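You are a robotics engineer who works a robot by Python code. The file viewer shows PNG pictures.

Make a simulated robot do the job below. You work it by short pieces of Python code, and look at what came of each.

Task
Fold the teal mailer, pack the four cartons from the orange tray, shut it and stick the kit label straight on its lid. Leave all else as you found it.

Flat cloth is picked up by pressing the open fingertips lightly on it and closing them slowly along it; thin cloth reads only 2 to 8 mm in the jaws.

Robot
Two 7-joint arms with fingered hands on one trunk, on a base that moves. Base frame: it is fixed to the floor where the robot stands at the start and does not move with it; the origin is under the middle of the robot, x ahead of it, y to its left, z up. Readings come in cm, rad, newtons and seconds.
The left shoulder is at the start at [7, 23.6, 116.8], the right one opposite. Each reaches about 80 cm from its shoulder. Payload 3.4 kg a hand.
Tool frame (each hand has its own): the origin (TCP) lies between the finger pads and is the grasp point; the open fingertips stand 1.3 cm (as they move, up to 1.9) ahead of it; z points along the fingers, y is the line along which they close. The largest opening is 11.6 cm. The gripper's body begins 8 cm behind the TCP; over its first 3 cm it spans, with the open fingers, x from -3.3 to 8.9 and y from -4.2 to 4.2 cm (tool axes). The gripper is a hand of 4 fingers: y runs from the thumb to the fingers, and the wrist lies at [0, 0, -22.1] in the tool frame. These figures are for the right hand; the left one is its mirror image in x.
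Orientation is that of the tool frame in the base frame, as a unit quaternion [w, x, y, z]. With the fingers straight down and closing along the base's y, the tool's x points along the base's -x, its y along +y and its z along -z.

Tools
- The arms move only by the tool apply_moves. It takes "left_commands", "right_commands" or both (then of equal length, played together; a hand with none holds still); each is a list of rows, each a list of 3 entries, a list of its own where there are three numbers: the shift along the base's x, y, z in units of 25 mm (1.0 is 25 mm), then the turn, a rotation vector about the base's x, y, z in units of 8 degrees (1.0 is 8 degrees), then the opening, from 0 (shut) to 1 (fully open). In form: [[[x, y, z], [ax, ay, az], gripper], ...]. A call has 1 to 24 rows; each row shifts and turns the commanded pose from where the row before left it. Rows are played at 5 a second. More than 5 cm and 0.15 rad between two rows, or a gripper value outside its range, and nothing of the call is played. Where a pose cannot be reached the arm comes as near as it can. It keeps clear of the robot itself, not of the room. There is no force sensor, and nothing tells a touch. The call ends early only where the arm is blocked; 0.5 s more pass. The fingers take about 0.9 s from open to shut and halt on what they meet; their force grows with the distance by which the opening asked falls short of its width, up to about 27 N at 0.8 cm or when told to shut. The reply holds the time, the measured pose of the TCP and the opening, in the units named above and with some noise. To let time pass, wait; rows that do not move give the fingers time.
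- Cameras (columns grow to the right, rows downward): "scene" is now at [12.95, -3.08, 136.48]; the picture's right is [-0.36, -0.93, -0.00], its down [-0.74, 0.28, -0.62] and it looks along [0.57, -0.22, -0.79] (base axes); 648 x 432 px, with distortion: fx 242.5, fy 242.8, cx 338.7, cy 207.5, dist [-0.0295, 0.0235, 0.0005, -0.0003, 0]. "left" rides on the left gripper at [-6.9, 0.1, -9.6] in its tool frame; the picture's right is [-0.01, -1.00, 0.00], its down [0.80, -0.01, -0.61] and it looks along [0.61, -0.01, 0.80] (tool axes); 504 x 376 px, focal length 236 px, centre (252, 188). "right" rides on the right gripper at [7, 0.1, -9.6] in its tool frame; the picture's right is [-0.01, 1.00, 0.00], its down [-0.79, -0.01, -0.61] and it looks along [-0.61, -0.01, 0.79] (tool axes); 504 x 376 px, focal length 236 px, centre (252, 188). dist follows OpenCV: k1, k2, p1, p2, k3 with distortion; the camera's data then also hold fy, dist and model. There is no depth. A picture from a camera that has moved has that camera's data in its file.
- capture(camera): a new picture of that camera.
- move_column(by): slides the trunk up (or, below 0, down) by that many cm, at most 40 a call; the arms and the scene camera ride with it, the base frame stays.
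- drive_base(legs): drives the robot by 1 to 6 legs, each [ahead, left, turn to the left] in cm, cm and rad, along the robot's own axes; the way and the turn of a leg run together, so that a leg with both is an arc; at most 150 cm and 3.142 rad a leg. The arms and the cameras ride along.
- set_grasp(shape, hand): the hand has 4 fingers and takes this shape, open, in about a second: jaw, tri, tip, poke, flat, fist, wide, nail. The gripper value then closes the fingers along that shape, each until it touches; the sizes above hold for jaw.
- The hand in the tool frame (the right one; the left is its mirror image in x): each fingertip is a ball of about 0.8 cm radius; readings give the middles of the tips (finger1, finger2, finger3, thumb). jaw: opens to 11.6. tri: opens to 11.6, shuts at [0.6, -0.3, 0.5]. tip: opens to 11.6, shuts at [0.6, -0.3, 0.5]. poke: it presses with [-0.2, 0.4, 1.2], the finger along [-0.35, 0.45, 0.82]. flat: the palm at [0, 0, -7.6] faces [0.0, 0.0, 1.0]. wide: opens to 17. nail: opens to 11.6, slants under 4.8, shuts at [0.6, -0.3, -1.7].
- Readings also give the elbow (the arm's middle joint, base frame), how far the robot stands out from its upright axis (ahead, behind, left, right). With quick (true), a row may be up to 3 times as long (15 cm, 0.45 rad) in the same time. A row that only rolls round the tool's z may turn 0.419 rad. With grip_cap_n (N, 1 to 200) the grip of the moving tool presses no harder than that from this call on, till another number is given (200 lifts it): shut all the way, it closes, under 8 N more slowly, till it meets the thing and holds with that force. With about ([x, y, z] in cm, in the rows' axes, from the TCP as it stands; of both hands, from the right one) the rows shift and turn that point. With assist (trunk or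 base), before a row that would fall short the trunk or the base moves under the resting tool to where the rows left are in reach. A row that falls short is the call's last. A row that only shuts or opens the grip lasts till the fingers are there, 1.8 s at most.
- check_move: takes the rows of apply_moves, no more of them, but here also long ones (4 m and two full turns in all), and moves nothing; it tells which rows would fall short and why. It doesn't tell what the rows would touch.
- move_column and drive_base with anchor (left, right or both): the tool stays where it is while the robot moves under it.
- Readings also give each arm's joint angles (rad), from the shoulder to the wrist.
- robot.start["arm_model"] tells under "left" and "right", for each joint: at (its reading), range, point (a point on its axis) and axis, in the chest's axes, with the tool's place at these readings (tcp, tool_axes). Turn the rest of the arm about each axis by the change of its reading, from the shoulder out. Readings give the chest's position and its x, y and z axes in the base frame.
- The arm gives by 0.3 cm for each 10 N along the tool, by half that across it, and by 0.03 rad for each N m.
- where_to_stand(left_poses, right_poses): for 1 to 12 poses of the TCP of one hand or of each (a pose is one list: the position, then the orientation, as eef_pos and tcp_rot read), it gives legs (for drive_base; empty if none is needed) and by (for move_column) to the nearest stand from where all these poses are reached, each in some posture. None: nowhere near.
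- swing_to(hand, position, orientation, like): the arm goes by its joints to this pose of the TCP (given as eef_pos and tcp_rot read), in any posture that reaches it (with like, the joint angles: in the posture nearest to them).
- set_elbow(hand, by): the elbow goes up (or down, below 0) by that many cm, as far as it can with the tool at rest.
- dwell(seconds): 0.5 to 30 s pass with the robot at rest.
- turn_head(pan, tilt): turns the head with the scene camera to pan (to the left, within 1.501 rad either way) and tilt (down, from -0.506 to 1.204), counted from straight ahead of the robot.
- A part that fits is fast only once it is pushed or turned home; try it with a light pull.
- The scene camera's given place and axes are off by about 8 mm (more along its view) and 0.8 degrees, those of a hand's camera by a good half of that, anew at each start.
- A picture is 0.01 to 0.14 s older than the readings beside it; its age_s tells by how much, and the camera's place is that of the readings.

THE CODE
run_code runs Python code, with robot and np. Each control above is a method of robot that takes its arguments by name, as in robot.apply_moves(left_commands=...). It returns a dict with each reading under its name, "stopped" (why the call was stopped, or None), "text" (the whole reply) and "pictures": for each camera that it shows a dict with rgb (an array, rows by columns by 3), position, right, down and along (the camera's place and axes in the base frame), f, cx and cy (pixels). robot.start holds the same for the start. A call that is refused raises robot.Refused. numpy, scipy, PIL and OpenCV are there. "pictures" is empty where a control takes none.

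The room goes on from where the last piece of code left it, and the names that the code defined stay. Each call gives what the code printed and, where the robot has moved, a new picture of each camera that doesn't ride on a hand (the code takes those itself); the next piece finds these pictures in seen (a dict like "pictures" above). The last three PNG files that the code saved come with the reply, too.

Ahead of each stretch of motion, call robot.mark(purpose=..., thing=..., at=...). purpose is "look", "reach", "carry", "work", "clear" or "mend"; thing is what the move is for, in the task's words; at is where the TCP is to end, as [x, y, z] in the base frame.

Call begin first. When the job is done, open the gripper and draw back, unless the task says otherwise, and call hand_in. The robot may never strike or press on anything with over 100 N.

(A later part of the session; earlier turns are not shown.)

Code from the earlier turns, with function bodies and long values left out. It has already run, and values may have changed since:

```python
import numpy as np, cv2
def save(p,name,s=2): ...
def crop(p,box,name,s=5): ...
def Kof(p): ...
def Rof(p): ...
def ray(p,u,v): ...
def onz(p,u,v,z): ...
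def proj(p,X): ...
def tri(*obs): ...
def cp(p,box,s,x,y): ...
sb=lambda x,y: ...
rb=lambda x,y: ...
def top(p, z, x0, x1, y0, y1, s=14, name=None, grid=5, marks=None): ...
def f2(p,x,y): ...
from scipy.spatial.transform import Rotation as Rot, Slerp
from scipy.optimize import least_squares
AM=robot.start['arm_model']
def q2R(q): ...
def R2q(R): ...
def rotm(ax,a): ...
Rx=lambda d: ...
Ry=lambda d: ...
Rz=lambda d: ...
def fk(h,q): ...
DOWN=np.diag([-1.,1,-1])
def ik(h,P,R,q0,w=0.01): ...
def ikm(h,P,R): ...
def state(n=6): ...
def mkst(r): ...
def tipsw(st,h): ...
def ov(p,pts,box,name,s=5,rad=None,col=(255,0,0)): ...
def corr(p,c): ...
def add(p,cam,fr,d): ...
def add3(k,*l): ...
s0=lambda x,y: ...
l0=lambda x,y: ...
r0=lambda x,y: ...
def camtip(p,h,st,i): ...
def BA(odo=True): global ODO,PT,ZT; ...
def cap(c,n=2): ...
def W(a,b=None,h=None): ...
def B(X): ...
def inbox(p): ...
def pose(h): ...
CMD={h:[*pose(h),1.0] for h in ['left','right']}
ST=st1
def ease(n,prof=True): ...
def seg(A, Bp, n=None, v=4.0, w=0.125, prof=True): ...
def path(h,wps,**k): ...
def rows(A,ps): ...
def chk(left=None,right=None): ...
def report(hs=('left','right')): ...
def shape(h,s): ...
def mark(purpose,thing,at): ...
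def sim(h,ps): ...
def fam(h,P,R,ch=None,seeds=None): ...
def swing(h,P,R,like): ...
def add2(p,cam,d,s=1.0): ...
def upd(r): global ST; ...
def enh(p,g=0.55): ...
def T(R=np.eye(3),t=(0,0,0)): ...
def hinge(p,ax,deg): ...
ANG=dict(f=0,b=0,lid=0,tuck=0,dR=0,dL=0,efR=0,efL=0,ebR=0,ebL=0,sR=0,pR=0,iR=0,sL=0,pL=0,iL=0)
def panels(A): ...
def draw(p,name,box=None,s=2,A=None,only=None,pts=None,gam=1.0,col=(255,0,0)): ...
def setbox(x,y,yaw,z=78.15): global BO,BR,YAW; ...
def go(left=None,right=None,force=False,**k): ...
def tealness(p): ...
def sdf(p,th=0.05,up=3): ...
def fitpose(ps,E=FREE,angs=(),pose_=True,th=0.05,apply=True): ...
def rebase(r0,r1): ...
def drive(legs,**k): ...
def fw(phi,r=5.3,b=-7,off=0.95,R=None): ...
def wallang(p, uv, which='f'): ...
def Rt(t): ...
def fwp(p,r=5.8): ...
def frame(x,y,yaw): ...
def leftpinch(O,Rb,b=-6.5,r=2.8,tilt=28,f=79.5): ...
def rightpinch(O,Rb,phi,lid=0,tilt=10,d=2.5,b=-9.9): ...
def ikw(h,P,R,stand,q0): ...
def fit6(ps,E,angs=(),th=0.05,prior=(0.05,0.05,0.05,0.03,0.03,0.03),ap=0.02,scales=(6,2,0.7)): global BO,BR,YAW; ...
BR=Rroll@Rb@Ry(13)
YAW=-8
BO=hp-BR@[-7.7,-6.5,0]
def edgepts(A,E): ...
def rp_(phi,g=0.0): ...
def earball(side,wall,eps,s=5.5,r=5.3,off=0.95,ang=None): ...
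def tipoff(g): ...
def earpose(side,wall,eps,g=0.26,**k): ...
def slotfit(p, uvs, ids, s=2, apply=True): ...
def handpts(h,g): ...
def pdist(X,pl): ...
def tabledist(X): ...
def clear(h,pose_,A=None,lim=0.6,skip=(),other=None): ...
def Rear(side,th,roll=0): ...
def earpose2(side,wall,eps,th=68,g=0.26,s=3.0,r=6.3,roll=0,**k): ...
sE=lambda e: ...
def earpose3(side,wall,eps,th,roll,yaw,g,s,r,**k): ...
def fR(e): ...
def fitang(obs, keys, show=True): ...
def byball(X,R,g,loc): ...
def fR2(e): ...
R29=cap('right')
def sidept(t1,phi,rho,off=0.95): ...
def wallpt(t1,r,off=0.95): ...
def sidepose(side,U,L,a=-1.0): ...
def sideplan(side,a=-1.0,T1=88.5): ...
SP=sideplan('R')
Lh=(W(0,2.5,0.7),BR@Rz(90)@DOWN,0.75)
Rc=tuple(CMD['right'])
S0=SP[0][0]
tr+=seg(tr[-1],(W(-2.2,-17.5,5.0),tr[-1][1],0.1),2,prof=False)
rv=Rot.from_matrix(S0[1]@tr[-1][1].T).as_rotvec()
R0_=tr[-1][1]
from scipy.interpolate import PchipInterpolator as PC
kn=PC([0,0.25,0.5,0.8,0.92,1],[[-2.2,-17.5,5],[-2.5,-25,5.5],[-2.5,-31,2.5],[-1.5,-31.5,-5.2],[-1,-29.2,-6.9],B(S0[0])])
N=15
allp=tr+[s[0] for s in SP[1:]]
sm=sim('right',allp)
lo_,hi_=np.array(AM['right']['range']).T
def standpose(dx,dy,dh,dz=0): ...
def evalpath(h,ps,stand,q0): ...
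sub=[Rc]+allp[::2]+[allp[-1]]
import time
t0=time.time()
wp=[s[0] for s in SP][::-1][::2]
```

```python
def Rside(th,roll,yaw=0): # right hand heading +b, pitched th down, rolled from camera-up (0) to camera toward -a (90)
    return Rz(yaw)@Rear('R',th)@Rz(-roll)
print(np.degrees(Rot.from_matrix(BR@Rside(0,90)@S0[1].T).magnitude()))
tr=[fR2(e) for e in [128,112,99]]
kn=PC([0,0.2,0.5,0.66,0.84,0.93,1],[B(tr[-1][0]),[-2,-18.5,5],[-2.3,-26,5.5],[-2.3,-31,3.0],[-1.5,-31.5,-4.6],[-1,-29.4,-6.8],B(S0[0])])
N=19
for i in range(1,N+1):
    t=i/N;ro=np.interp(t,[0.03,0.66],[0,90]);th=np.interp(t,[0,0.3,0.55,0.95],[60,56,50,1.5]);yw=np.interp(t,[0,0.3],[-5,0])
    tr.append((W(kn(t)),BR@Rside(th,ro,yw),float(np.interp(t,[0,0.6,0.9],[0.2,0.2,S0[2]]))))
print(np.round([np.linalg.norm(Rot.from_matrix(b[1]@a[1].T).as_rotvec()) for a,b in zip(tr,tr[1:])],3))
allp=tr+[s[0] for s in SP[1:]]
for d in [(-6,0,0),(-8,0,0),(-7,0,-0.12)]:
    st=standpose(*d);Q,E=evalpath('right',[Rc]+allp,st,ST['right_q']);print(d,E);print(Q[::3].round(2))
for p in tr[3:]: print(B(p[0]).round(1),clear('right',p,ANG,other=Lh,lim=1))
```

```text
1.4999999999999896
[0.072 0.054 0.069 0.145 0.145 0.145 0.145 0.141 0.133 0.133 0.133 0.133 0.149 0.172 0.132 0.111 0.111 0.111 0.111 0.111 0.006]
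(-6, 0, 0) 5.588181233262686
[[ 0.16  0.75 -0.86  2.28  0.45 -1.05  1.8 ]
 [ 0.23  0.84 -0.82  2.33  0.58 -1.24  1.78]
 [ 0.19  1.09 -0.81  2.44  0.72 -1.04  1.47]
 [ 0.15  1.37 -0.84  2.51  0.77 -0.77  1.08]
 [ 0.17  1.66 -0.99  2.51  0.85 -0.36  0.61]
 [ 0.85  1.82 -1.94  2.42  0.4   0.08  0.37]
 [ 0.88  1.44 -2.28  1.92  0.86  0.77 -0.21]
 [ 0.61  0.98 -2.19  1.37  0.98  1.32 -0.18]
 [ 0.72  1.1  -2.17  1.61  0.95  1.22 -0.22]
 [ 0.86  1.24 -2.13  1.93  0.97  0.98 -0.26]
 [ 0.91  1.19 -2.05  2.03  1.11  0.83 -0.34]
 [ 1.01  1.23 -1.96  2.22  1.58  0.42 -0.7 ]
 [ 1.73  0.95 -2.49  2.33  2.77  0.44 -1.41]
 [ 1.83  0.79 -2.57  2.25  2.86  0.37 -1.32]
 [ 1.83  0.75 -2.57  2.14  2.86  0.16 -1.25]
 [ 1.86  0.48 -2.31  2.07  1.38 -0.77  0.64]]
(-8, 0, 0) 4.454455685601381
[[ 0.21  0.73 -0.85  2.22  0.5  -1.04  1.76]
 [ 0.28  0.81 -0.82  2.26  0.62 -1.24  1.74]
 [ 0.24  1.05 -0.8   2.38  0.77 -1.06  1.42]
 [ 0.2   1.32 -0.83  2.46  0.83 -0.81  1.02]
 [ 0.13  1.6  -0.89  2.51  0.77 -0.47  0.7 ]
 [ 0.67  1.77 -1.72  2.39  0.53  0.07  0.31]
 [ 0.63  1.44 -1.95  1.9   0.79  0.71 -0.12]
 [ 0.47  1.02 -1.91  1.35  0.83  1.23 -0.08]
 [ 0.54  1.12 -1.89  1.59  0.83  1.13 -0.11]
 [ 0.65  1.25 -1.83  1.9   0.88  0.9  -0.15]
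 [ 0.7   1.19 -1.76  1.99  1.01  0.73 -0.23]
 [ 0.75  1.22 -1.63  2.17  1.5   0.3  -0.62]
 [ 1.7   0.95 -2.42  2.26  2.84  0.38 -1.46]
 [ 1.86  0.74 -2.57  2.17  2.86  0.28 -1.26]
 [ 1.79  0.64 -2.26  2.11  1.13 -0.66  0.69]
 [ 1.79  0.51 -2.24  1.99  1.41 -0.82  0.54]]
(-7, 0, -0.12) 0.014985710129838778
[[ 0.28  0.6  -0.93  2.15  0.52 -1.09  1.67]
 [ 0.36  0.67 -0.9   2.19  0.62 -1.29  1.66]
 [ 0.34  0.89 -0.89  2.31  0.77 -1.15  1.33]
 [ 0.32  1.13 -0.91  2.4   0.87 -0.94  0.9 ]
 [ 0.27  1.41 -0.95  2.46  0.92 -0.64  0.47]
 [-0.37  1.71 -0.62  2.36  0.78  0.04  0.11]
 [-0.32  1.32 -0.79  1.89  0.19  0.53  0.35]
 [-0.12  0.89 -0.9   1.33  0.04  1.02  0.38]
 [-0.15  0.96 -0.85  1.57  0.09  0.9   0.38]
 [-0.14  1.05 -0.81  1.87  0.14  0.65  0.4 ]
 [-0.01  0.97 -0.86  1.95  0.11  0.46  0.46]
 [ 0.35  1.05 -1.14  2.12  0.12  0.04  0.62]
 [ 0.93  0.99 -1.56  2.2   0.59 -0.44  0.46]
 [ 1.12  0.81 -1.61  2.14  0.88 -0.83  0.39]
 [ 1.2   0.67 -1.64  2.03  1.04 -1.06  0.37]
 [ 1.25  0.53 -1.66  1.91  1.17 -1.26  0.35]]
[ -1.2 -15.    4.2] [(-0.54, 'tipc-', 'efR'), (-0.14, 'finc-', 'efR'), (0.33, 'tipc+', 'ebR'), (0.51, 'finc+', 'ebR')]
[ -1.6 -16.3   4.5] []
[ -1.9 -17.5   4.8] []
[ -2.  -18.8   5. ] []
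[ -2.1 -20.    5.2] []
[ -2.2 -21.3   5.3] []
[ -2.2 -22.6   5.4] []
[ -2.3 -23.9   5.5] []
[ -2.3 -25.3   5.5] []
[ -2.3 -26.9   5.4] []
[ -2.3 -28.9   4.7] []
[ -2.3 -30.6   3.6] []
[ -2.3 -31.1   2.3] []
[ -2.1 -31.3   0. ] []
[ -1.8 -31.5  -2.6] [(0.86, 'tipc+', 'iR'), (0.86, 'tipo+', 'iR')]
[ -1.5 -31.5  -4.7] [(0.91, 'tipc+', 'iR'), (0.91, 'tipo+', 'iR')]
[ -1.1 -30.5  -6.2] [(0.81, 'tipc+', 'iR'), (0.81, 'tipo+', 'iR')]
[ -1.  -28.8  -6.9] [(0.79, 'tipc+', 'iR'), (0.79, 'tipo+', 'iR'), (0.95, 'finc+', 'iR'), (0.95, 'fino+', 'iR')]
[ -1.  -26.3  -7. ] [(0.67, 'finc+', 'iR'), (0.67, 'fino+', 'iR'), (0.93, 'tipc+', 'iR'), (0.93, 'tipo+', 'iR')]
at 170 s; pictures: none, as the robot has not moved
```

```python
for dh in [-0.12,-0.22,-0.32]:
  for dx,dy in [(-7,-2),(-7,2),(-7,6),(-10,2)]:
    st=standpose(dx,dy,dh);Q,E=evalpath('right',[Rc]+allp[::1],st,ST['right_q']);QL,EL=evalpath('left',[tuple(CMD['left']),Lh],st,ST['left_q'])
    print((dx,dy,dh),'E',round(E,2),'elb',Q[:,3].max().round(2),Q[:,3].min().round(2),'marg',np.minimum(Q-lo_,hi_-Q).min(0).round(2),'step',np.abs(np.diff(Q,axis=0)).max().round(2),'S0',Q[len(tr)].round(2),'end',Q[-1].round(2),'Lelb',QL[-1][3].round(2))
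```

```text
(-7, -2, -0.12) E 0.01 elb 2.49 1.36 marg [1.21 0.81 1.23 0.02 1.88 0.47 1.31] step 0.3 S0 [ 0.12  0.89 -1.27  1.36  0.33  0.95  0.19] end [ 0.95  0.41 -1.34  1.84  0.98 -1.54  0.25] Lelb 1.57
(-7, 2, -0.12) E 0.01 elb 2.45 1.29 marg [0.57 0.75 0.69 0.06 1.55 0.76 1.36] step 0.6 S0 [-0.12  0.84 -0.84  1.29 -0.03  1.02  0.44] end [ 1.47  0.53 -1.87  1.91  1.31 -1.14  0.36] Lelb 1.47
(-7, 6, -0.12) E 4.77 elb 2.4 1.18 marg [0.61 0.81 0.   0.12 0.   0.44 0.5 ] step 2.22 S0 [-0.25  0.73 -0.48  1.2   2.79 -1.16 -2.49] end [ 0.8   0.64 -1.15  1.96  0.97 -1.57  0.07] Lelb 1.36
(-10, 2, -0.12) E 0.4 elb 2.37 1.23 marg [0.53 0.82 0.   0.15 0.   0.36 0.52] step 2.27 S0 [-0.17  0.67 -0.54  1.23  2.76 -1.05 -2.47] end [ 0.77  0.42 -1.08  1.78  0.88 -1.64  0.02] Lelb 1.32
(-7, -2, -0.22) E 0.02 elb 2.42 1.31 marg [0.65 0.55 1.39 0.09 0.38 0.23 0.65] step 0.93 S0 [-0.24  0.51 -0.43  1.31  2.45 -1.03 -2.35] end [ 0.64  0.15 -1.02  1.73  0.66 -1.77 -0.03] Lelb 1.69
(-7, 2, -0.22) E 1.93 elb 2.39 1.24 marg [0.86 0.62 0.   0.13 0.   0.72 0.48] step 1.64 S0 [-0.08  0.72 -0.73  1.24  2.83 -1.03 -2.52] end [ 1.81  0.22 -2.23  1.8   1.64 -0.8   0.32] Lelb 1.6
(-7, 6, -0.22) E 0.13 elb 2.33 1.14 marg [0.69 0.94 0.94 0.18 0.   0.57 0.54] step 1.19 S0 [-0.08  0.71 -0.63  1.15  2.76 -1.15 -2.45] end [ 1.06  0.55 -1.42  1.86  1.11 -1.43  0.1 ] Lelb 1.5
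(-10, 2, -0.22) E 0.01 elb 2.3 1.17 marg [0.82 0.74 1.3  0.22 0.27 0.46 0.65] step 0.85 S0 [-0.08  0.56 -0.51  1.17  2.55 -1.09 -2.35] end [ 0.94  0.34 -1.26  1.67  0.99 -1.55  0.03] Lelb 1.46
(-7, -2, -0.32) E 0.01 elb 2.35 1.26 marg [0.9  0.5  1.37 0.17 0.38 0.34 0.67] step 0.73 S0 [-0.1   0.5  -0.58  1.26  2.46 -1.02 -2.33] end [ 0.8   0.1  -1.2   1.62  0.8  -1.67  0.  ] Lelb 1.8
(-7, 2, -0.32) E 0.01 elb 2.31 1.18 marg [0.92 0.67 1.24 0.2  0.3  0.45 0.66] step 0.78 S0 [-0.05  0.56 -0.59  1.18  2.52 -1.1  -2.34] end [ 0.95  0.27 -1.32  1.7   0.98 -1.55  0.04] Lelb 1.72
(-7, 6, -0.32) E 0.01 elb 2.26 1.08 marg [0.96 0.81 1.04 0.25 0.21 0.63 0.64] step 0.6 S0 [ 0.02  0.61 -0.62  1.09  2.59 -1.18 -2.36] end [ 1.16  0.41 -1.52  1.75  1.17 -1.38  0.06] Lelb 1.62
(-10, 2, -0.32) E 0.01 elb 2.22 1.09 marg [1.   0.61 1.24 0.3  0.41 0.49 0.72] step 0.51 S0 [ 0.02  0.47 -0.54  1.09  2.42 -1.13 -2.28] end [ 1.    0.21 -1.33  1.55  1.02 -1.52 -0.03] Lelb 1.59
at 170 s; pictures: none, as the robot has not moved
```

```python
def fR3(e):
    I=lambda xs,ys:float(np.interp(e,xs,ys))
    return earpose3('R','f',e,th=I([70,142],[48,50]),roll=0,yaw=I([70,100,142],[14,3,-5]),g=0.08,s=3.0,r=I([70,120],[5.2,5.6]),ang=I([100,130],[70,68]))
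rt=[fR3(e) for e in [128,112,96,80]]
rt+=seg(rt[-1],(W(-2.0,-18.5,4.6),BR@Rside(48,0,20),0.15),2,prof=False)
for e,p,s_ in zip([128,112,96,80,78,78],rt,sim('right',rt)): print(B(p[0]).round(1),s_[0].round(2),round(s_[1],2),clear('right',p,dict(ANG,efR=e,ebR=82)))
chk(None,rt)
```

```text
[ -3.  -10.8   3.6] [ 0.    0.91 -0.88  2.46  0.36 -0.98  1.85] 0.0 [(0.13, 'tipc-', 'efR'), (0.3, 'finc-', 'efR'), (0.43, 'finc+', 'ebR')]
[ -2.3 -12.3   3.7] [ 0.    1.02 -0.86  2.47  0.45 -0.88  1.8 ] 0.0 [(-0.0, 'finc+', 'ebR'), (0.14, 'tipc-', 'efR'), (0.51, 'finc-', 'efR')]
[ -2.2 -13.8   3.6] [ 0.01  1.13 -0.85  2.47  0.54 -0.78  1.73] 0.0 [(0.12, 'tipc-', 'efR'), (0.31, 'tipc+', 'efR'), (0.59, 'finc+', 'ebR')]
[ -2.4 -15.1   3.5] [ 0.04  1.22 -0.87  2.46  0.69 -0.67  1.58] 0.0 [(-0.6, 'tipc+', 'efR'), (0.09, 'tipc-', 'efR'), (0.36, 'finc+', 'efR')]
[ -2.2 -16.8   4. ] [ 0.07  1.33 -0.88  2.47  0.88 -0.59  1.4 ] 0.0 []
[ -2.  -18.5   4.6] [ 0.09  1.43 -0.88  2.47  1.11 -0.53  1.17] 0.0 []
check: every row is in reach
right fingertips at the last pose, as now bent (base frame): [[37.3, -51.6, 83.7], [36.5, -54.3, 81.1], [34.0, -53.6, 81.1], [34.7, -50.8, 83.7]]
at 170 s; pictures: scene
```

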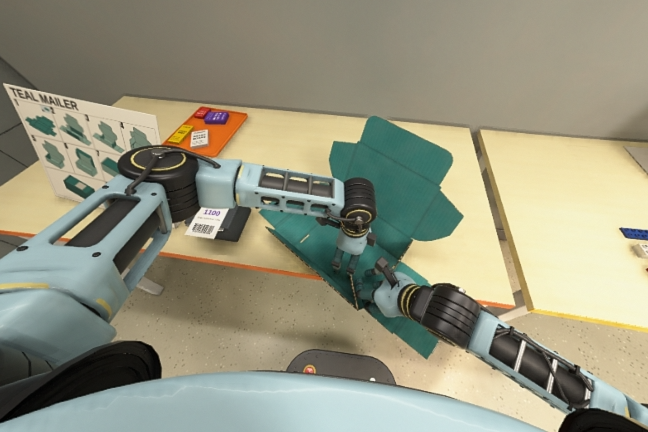

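```python
Lc=tuple(CMD['left']);lp=[Lc]*5+[(Lc[0]+[0,0,1.5],Lc[1],Lc[2])]
mark('clear','teal mailer: front right ear',rt[-1][0])
go(left=lp,right=rt)
mark('reach','teal mailer: right side wall',rt[-1][0])
drive([[-9.4,1.5,-0.33]],anchor='both')
for h in CMD: CMD[h][:2]=pose(h)
S30=cap('scene');R30=cap('right');ANG.update(efR=78,ebR=84,f=67)
fitpose([S30],{'tuck':[1,2,3,4,5],'dR':[3,4,5],'dL':[3,4,5],'iR':[0,1,2],'f':[4]},angs=('b','lid'))
draw(R30,'r.png',s=2);draw(S30,'s.png',box=(150,80,450,340),s=4)
```

```text
t 172.8 chest [  8.43 -40.97 116.9 ]
left box [ 0.56 -1.45  2.04] err [-0.07 -0.01 -0.16] [ 0.   0.1 -0.1] w 8.75 q [ 1.34  0.31 -1.78  1.72 -1.83  1.34  1.16] elb [ 41. -11. 110.]
   tips(box) [[-4.9, -1.14, 1.61], [-3.68, -4.83, 1.55], [6.11, -1.6, 1.57], [4.89, 1.98, 1.55]]
right box [ -2.   -18.63   4.38] err [-0.07 -0.1  -0.22] [ 0.1 -0.2  0.1] w 1.79 q [ 0.09  1.44 -0.9   2.48  1.07 -0.51  1.2 ] elb [ 17. -91. 111.]
   tips(box) [[-1.04, -16.4, 5.3], [-0.0, -19.09, 2.73], [-3.18, -20.16, 2.79], [-4.16, -17.68, 5.21]]
None [-1.12, -38.2, -0.326] []
left box [ 0.44 -1.35  2.19] err [-0.1   0.14 -0.01] [0.3 0.1 0.1] w 8.75 q [ 1.35  0.63 -1.74  1.67 -1.78  1.3   1.11] elb [ 40. -12. 111.]
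   tips(box) [[-5.02, -1.04, 1.77], [-3.79, -4.74, 1.7], [5.99, -1.48, 1.71], [4.76, 2.1, 1.71]]
right box [ -2.2  -18.59   4.32] err [-0.21  0.04 -0.28] [ 0.1  0.1 -0.2] w 1.79 q [ 0.56  0.73 -0.96  1.92  1.38 -1.09  0.75] elb [  5. -83.  99.]
   tips(box) [[-1.23, -16.37, 5.23], [-0.21, -19.07, 2.67], [-3.39, -20.13, 2.74], [-4.35, -17.63, 5.16]]
fit [ 48.11 -38.91 -35.38  69.65  -3.44  -0.15] inliers 0.87
at 176 s; pictures: scene, r.png, s.png
```

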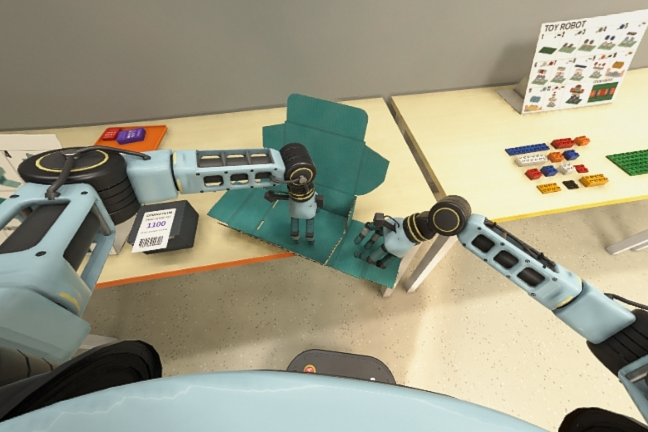

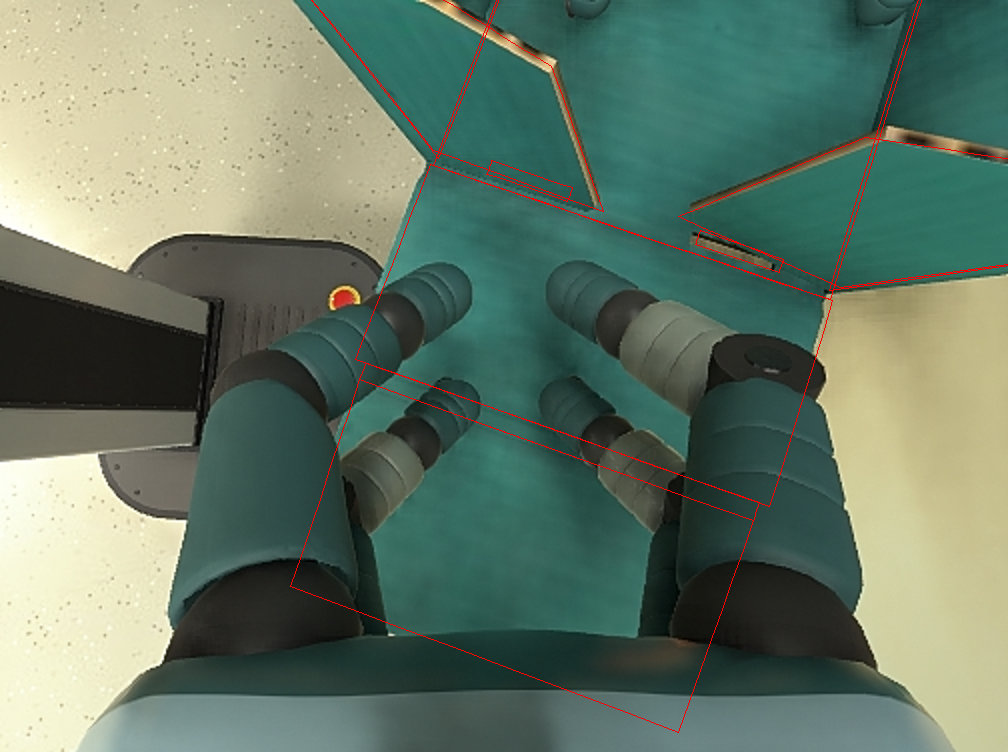

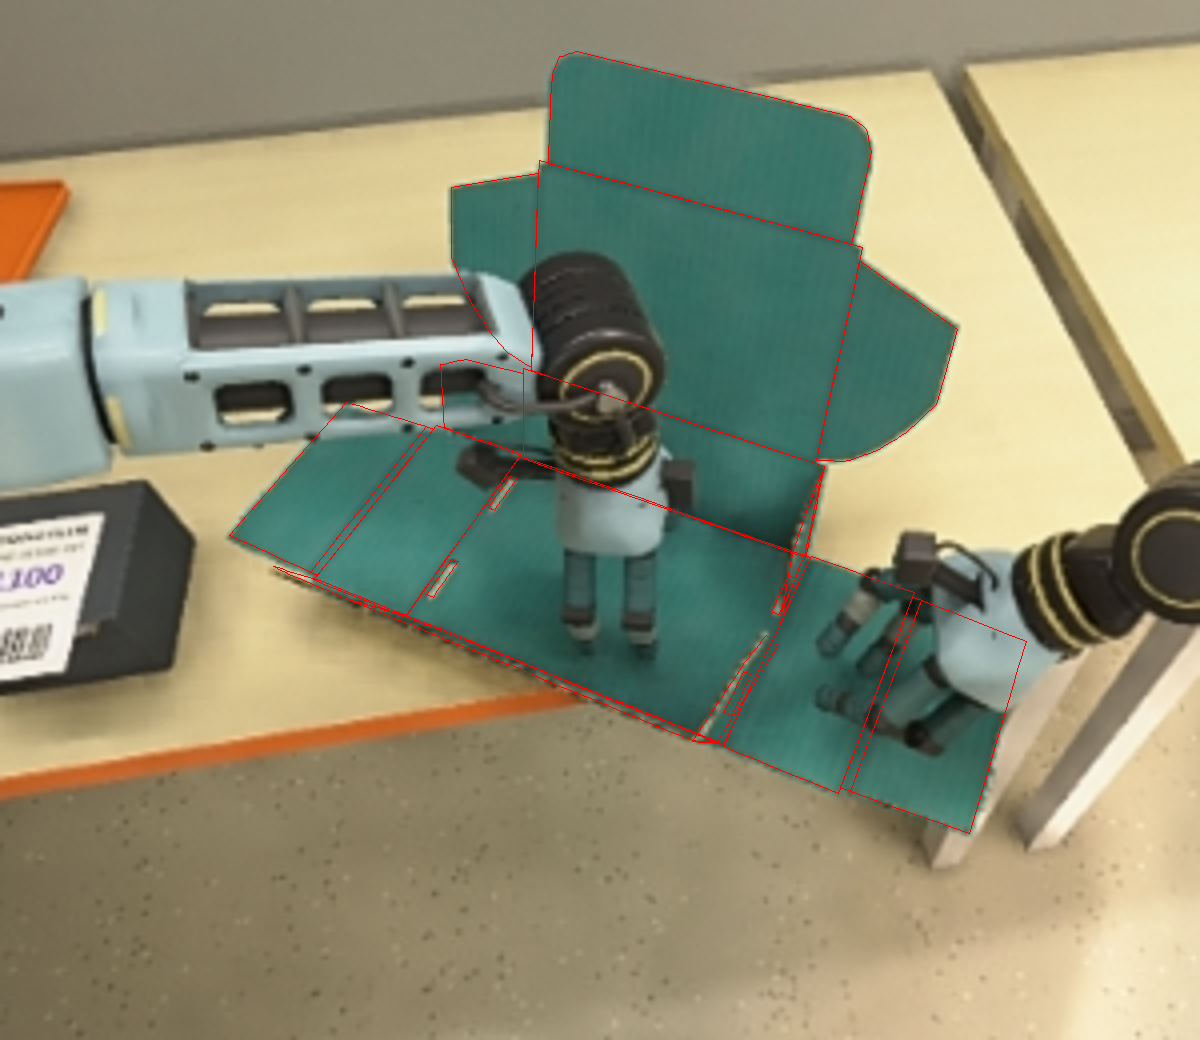

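```python
setbox(*(W(-0.12,0,0)[:2]),YAW+0.15,BO[2]);ANG.update(ebR=86)
SP=sideplan('R');S0=SP[0][0]
kn=PC([0,0.42,0.6,0.82,0.92,1],[B(CMD['right'][0]),[-2.2,-26,5.5],[-2.2,-31,3.0],[-1.5,-31.6,-4.6],[-1,-29.4,-6.8],B(S0[0])])
N=18;tr=[]
for i in range(1,N+1):
    t=i/N;ro=np.interp(t,[0,0.66],[0,90]);th=np.interp(t,[0,0.5,0.95],[48,44,1.5]);yw=np.interp(t,[0,0.9],[20,0])
    tr.append((W(kn(t)),BR@Rside(th,ro,yw),float(np.interp(t,[0,0.55,0.9],[0.15,0.2,S0[2]]))))
print(np.round([np.linalg.norm(Rot.from_matrix(b[1]@a[1].T).as_rotvec()) for a,b in zip([CMD['right']]+tr,tr)],3))
allp=tr+[s[0] for s in SP[1:]]
st=standpose(0,0,0);Q,E=evalpath('right',allp,st,ST['right_q']);print(E);print(Q[::3].round(2))
RLv=BR@Rz(90)@DOWN;Lh=(W(0,2.5,0.65),RLv,0.75)
for p in tr: 
    c=clear('right',p,ANG,other=Lh,lim=0.7)
    if c:print(B(p[0]).round(1),c)
lp=path('left',[(W(0,2.5,2.2),RLv,0.75,4),(Lh[0],RLv,0.75,3)])
chk(lp,allp)
```

```text
[0.119 0.118 0.118 0.118 0.118 0.118 0.118 0.118 0.118 0.15  0.152 0.141 0.094 0.094 0.094 0.094 0.092 0.009]
0.00482285223446075
[[ 0.54  0.77 -0.95  1.94  1.39 -1.06  0.63]
 [ 0.49  0.9  -0.92  2.03  1.43 -0.98  0.25]
 [ 0.41  1.05 -0.88  2.1   1.5  -0.88 -0.18]
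 [ 0.17  1.23 -0.77  2.08  1.82 -0.68 -0.92]
 [-0.15  1.   -0.53  1.77  2.23 -0.77 -1.81]
 [-0.09  0.63 -0.48  1.27  2.4  -1.08 -2.2 ]
 [-0.05  0.51 -0.49  1.2   2.44 -1.15 -2.25]
 [-0.11  0.63 -0.49  1.6   2.42 -0.91 -2.04]
 [-0.01  0.6  -0.59  1.73  2.33 -0.72 -1.89]
 [ 0.19  0.66 -0.81  1.82  2.13 -0.49 -1.59]
 [ 0.51  0.7  -1.04  1.95  1.21 -0.58 -0.48]
 [ 0.69  0.54 -1.11  1.91  0.97 -1.01 -0.17]
 [ 0.81  0.42 -1.18  1.81  0.95 -1.26 -0.08]
 [ 0.91  0.29 -1.25  1.68  0.96 -1.47 -0.04]]
[ -1.  -26.3  -7. ] [(0.67, 'finc+', 'iR'), (0.67, 'fino+', 'iR')]
check: every row is in reach
left fingertips at the last pose, as now bent (base frame): [[46.3, -32.4, 78.2], [44.1, -35.5, 78.2], [52.5, -41.5, 78.2], [54.7, -38.4, 78.2]]
right fingertips at the last pose, as now bent (base frame): [[40.0, -45.4, 81.8], [43.1, -47.6, 81.8], [41.2, -50.2, 81.3], [38.1, -48.2, 81.3]]
at 176 s; pictures: scene
```

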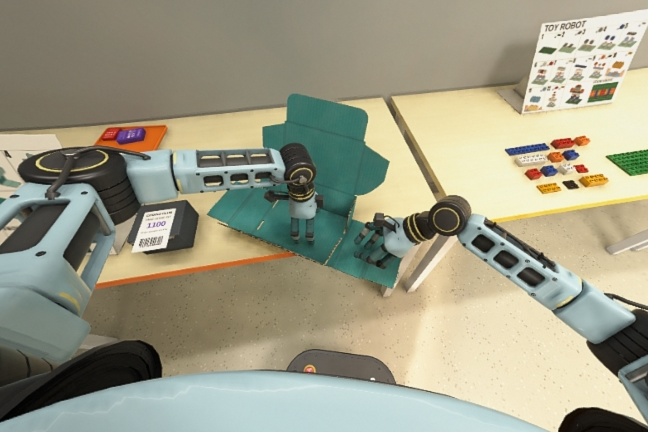

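```python
for i,d in zip(range(-4,0),[0.15,0.4,0.45,0.45]): tr[i]=(tr[i][0]-[0,0,d],tr[i][1],tr[i][2])
mark('reach','teal mailer: right side wall',tr[-1][0])
go(left=lp,right=tr)
S31=cap('scene');R31=cap('right')
draw(R31,'r.png',s=2);draw(S31,'s.png',box=(150,80,450,340),s=4)
```

```text
Traceback (most recent call last):
  File "code101", line 3, in <module>
    go(left=lp,right=tr)
    ~~^^^^^^^^^^^^^^^^^^
  File "code33", line 13, in go
    return _go(left,right,**k)
  File "code22", line 9, in go
    r=robot.apply_moves(**{h+'_commands':rows(CMD[h],ps[i:j]) for h,ps in D.items()},**k);upd(r)
Refused: row 11 steps farther than a row can; nothing moved
at 176 s; pictures: scene
```

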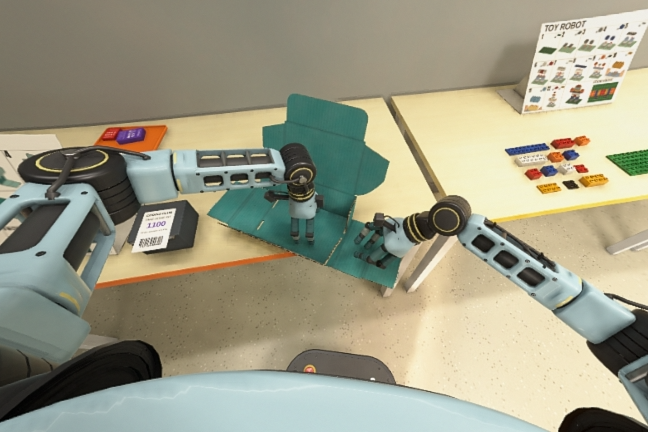

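```python
def resamp(h,ps,v=4.0,w=0.135,n=None):
    A=[tuple(CMD[h])]+list(ps)
    c=np.r_[0,np.cumsum([max(np.linalg.norm(b[0]-a[0])/v,Rot.from_matrix(b[1]@a[1].T).magnitude()/w,1e-3) for a,b in zip(A,A[1:])])]
    n=n or int(np.ceil(c[-1]));out=[]
    for u in np.linspace(0,c[-1],n+1)[1:]:
        i=min(np.searchsorted(c,u,'right')-1,len(A)-2);t=(u-c[i])/(c[i+1]-c[i]);a,b=A[i],A[i+1]
        out.append((a[0]+(b[0]-a[0])*t,Rot.from_rotvec(Rot.from_matrix(b[1]@a[1].T).as_rotvec()*t).as_matrix()@a[1],a[2]+(b[2]-a[2])*t))
    return out
tr2=resamp('right',tr[:-1],v=2.5,w=0.125)+[tr[-1]];print(len(tr2))
go(left=lp,right=tr2)
S31=cap('scene');R31=cap('right')
draw(R31,'r.png',s=2);draw(S31,'s.png',box=(150,80,450,340),s=4)
```

```text
18
t 180.9 chest [ -0.99 -37.91 116.8 ]
left box [0.2  2.38 1.42] err [ 0.09 -0.21  0.77] [-0.3 -0.1  0. ] w 8.8 q [ 1.35  0.72 -1.75  1.64 -1.77  1.26  0.69] elb [ 39. -10. 111.]
   tips(box) [[-5.0, 4.31, 1.07], [-4.99, 0.46, 0.88], [5.26, 0.47, 0.93], [5.37, 4.33, 0.95]]
right box [ -0.91 -26.34  -7.37] err [ 0.06 -0.07  0.11] [-0.3 -0.2  0.1] w 8.93 q [ 0.02  0.48 -0.54  1.08  2.43 -1.15 -2.3 ] elb [ -3. -74.  92.]
   tips(box) [[-2.85, -25.65, -2.21], [1.03, -25.72, -2.22], [1.01, -26.04, -12.49], [-2.62, -25.99, -12.49]]
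at 181 s; pictures: scene, r.png, s.png
```

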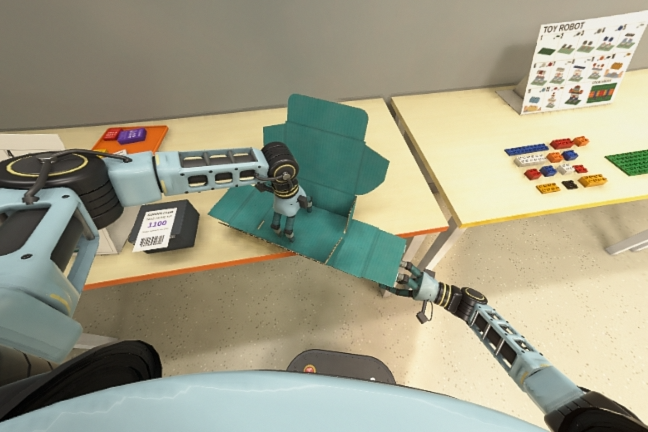

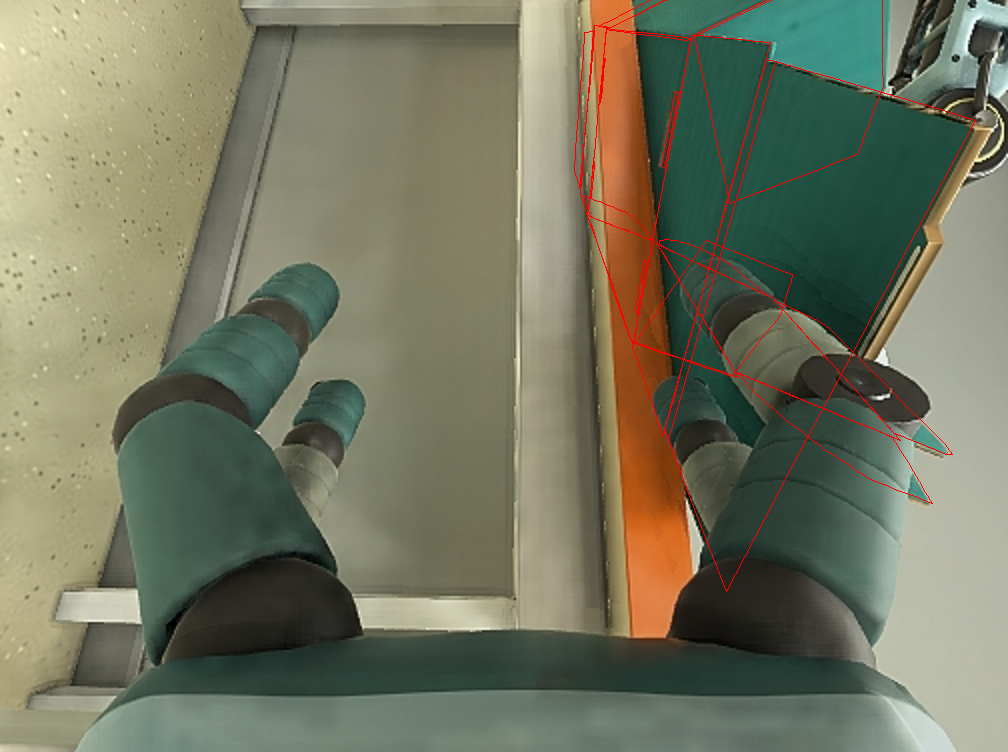

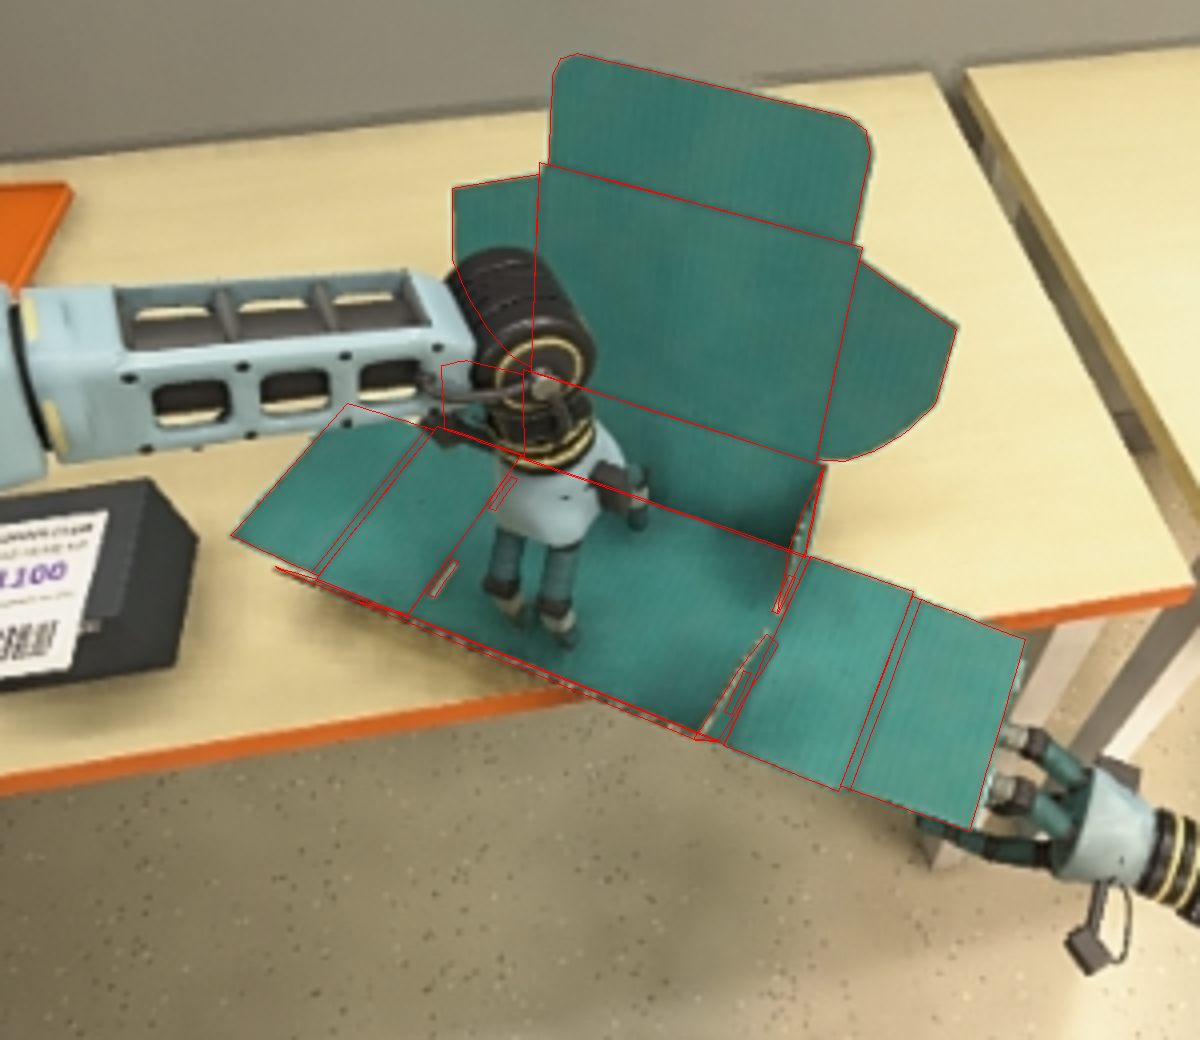

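```python
ps=[s[0] for s in SP[1:7]]
mark('work','teal mailer: right side wall',SP[9][0][0])
go(right=ps)
S32=cap('scene');R32=cap('right');ANG.update(sR=47,pR=22,iR=22)
draw(R32,'r.png',s=2);draw(S32,'s.png',box=(150,80,450,340),s=4)
```

```text
t 183.5 chest [ -0.99 -37.94 116.78]
left box [0.13 2.4  1.39] err [ 0.05 -0.16  0.74] [ 0.1 -0.3  0.1] w 8.87 q [ 1.35  0.71 -1.75  1.64 -1.78  1.26  0.7 ] elb [ 39. -10. 111.]
   tips(box) [[-5.0, 4.29, 0.89], [-4.97, 0.49, 1.01], [5.32, 0.51, 0.94], [5.33, 4.21, 0.89]]
right box [ -0.93 -18.98   6.8 ] err [0.11 0.03 0.12] [ 0.1 -0.3  0.1] w 8.87 q [-0.03  0.61 -0.55  1.7   2.35 -0.78 -1.92] elb [ -5. -77.  93.]
   tips(box) [[-2.8, -18.76, 12.0], [0.89, -18.61, 11.98], [0.97, -18.38, 1.7], [-2.66, -18.33, 1.72]]
at 184 s; pictures: scene, r.png, s.png
```

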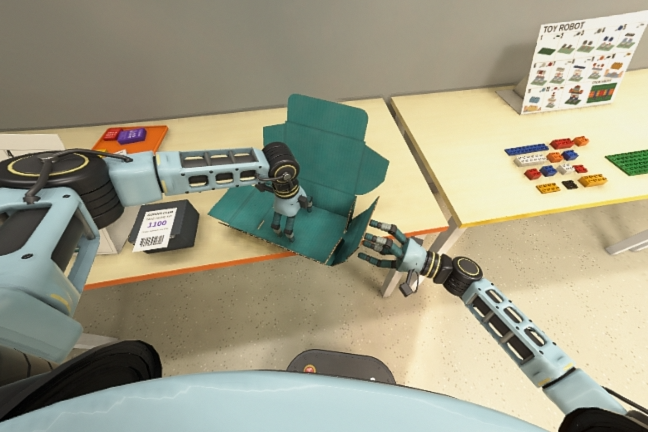

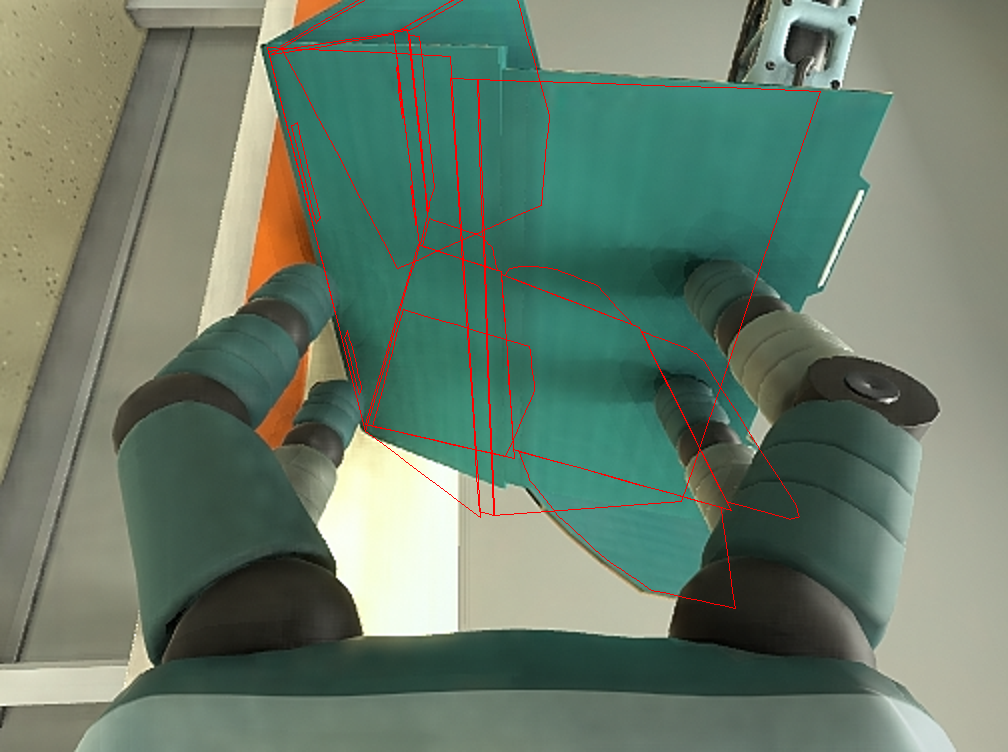

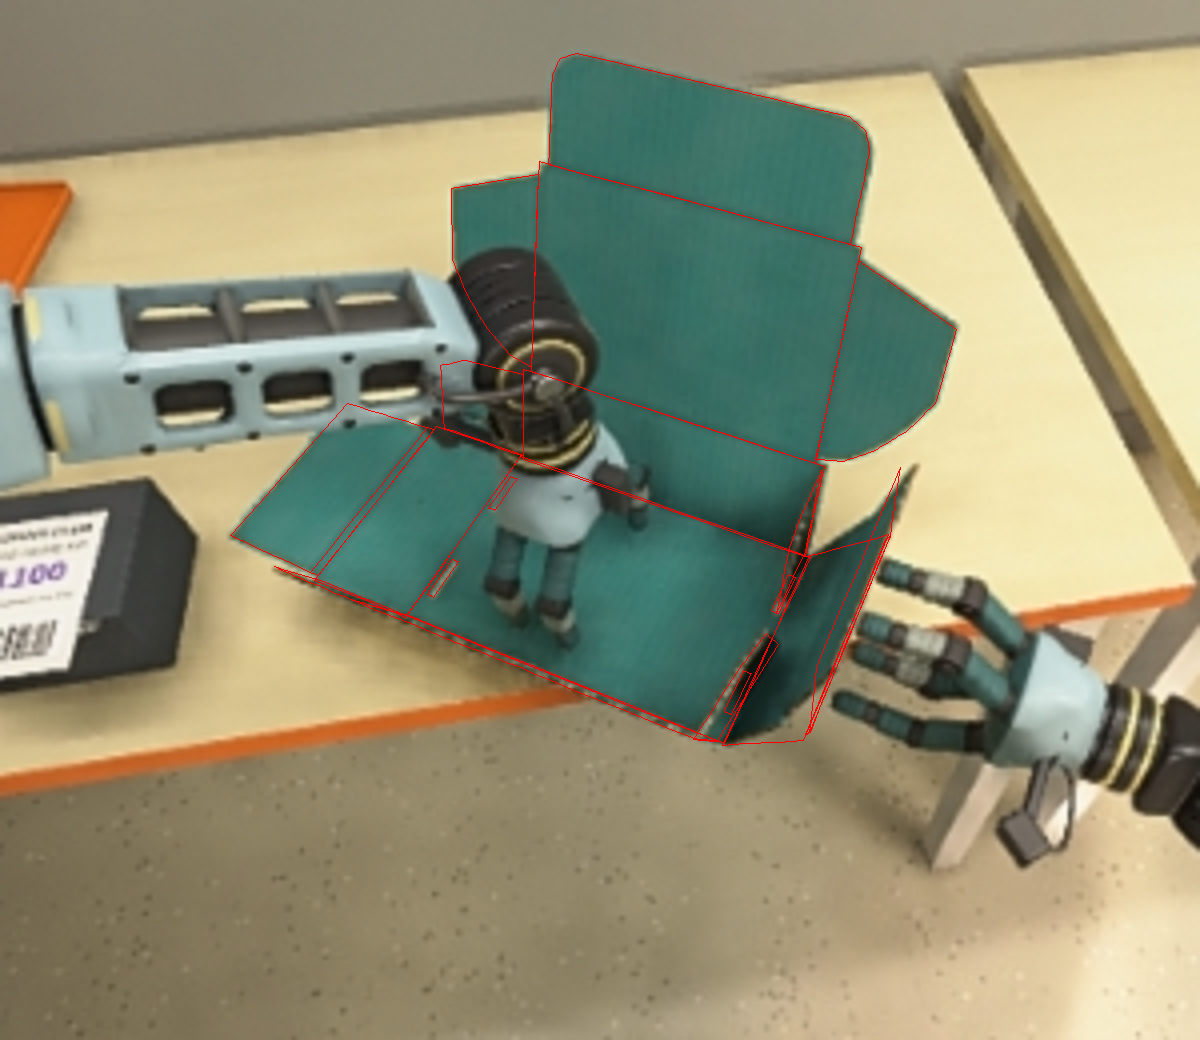

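```python
def fitang2(obs,keys,tie=None):
    def f(x):
        A=dict(ANG);A.update(zip(keys,x))
        for k,v in (tie or {}).items():A[k]=A[v]
        pn=panels(A)
        return np.concatenate([proj(p,W(pn[n][i]))[0]-((np.array([u,v])/s+o)-.5) for p,u,v,n,i,s,o in obs])
    r=least_squares(f,[ANG[k] for k in keys]);ANG.update({k:float(v) for k,v in zip(keys,r.x)})
    for k,v in (tie or {}).items():ANG[k]=ANG[v]
    print(dict(zip(keys,r.x.round(1))),r.fun.round(1))
o0=np.array([0,0]);o1=np.array([150,80])
fitang2([(R32,503,46,'sR',1,2,o0),(R32,503,488,'sR',2,2,o0),(R32,892,94,'iR',1,2,o0),(S32,917,465,'iR',2,4,o1)],['sR','pR'],{'iR':'pR'})
draw(R32,'r.png',s=2,only=['sR','pR','iR','efR']);crop(S32,(300,170,420,290),'s.png',8)
```

```text
{'sR': np.float64(61.3), 'pR': np.float64(4.2)} [-0.6  2.7  1.7 -0.8 -1.5  2.   1.2  0.5]
at 184 s; pictures: r.png, s.png
```

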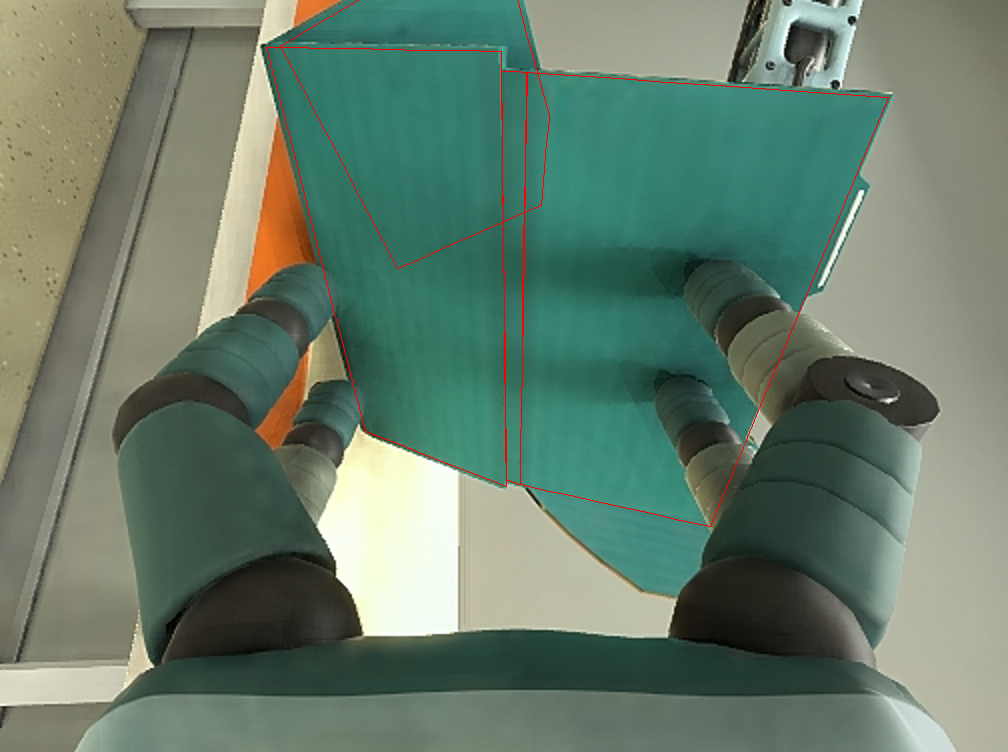

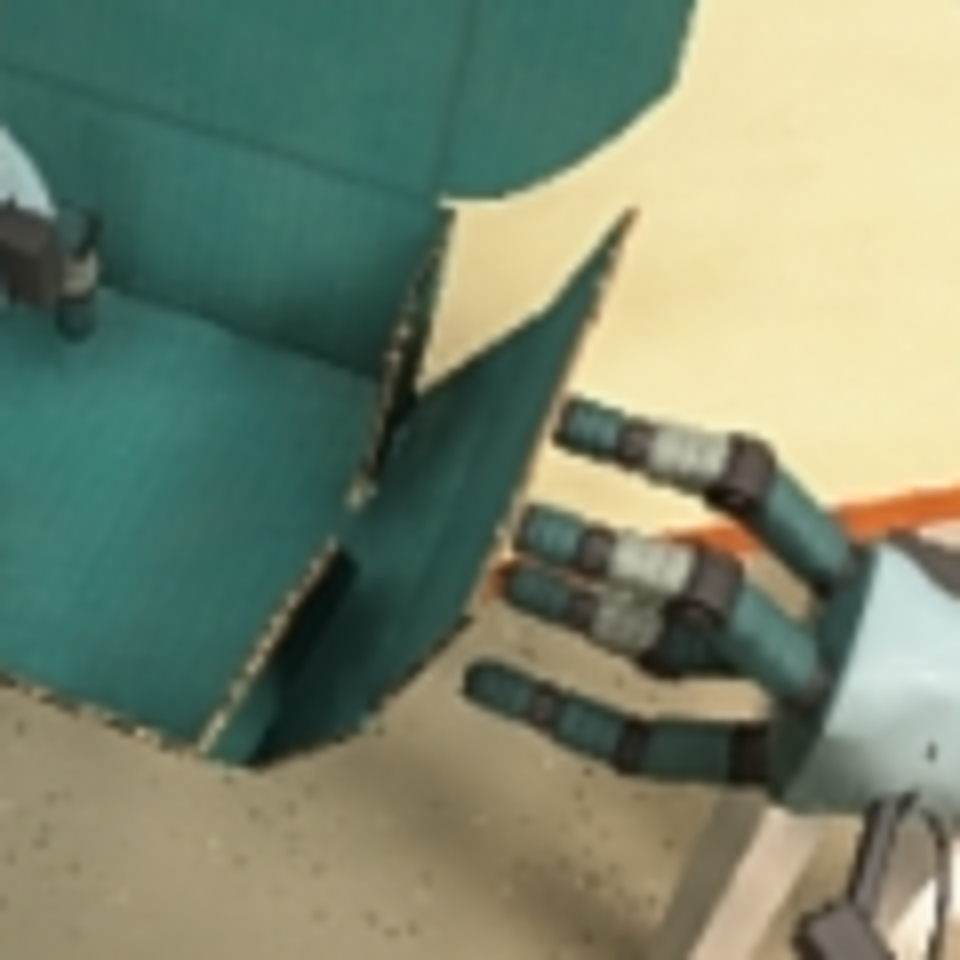

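```python
def toolpt(u,v,x=1.9):
    c=np.array([7,0.1,-9.6]);r=np.array([-0.01,1,0]);d=np.array([-0.79,-0.01,-0.61]);a=np.array([-0.61,-0.01,0.79])
    ray_=a+r*(u/2-252)/236+d*(v/2-188)/236;t=(x-c[0])/ray_[0];return (c+t*ray_).round(2),round(t/236/2,4)
for nm,pts in [('g.1',[(562,292),(615,325),(752,372),(452,292),(405,322),(280,385)]),('g.75',[(718,292),(752,322),(868,395),(305,292),(278,325),(185,410)])]:
    print(nm,[toolpt(*p) for p in pts])
crop(R29,(250,115,420,290),'r.png',6)
```

```text
g.1 [(array([1.9 , 1.34, 0.14]), np.float64(0.023)), (array([ 1.9 ,  2.29, -1.32]), np.float64(0.0205)), (array([ 1.9 ,  4.42, -2.94]), np.float64(0.0178)), (array([ 1.9 , -1.19,  0.19]), np.float64(0.0231)), (array([ 1.9 , -2.05, -1.13]), np.float64(0.0209)), (array([ 1.9 , -3.89, -3.2 ]), np.float64(0.0174))]
g.75 [(array([1.9 , 4.89, 0.07]), np.float64(0.0228)), (array([ 1.9 ,  5.12, -1.25]), np.float64(0.0206)), (array([ 1.9 ,  6.07, -3.59]), np.float64(0.0166)), (array([ 1.9 , -4.61,  0.25]), np.float64(0.0232)), (array([ 1.9 , -4.68, -1.2 ]), np.float64(0.0208)), (array([ 1.9 , -5.2 , -3.84]), np.float64(0.0164))]
at 184 s; pictures: r.png
```

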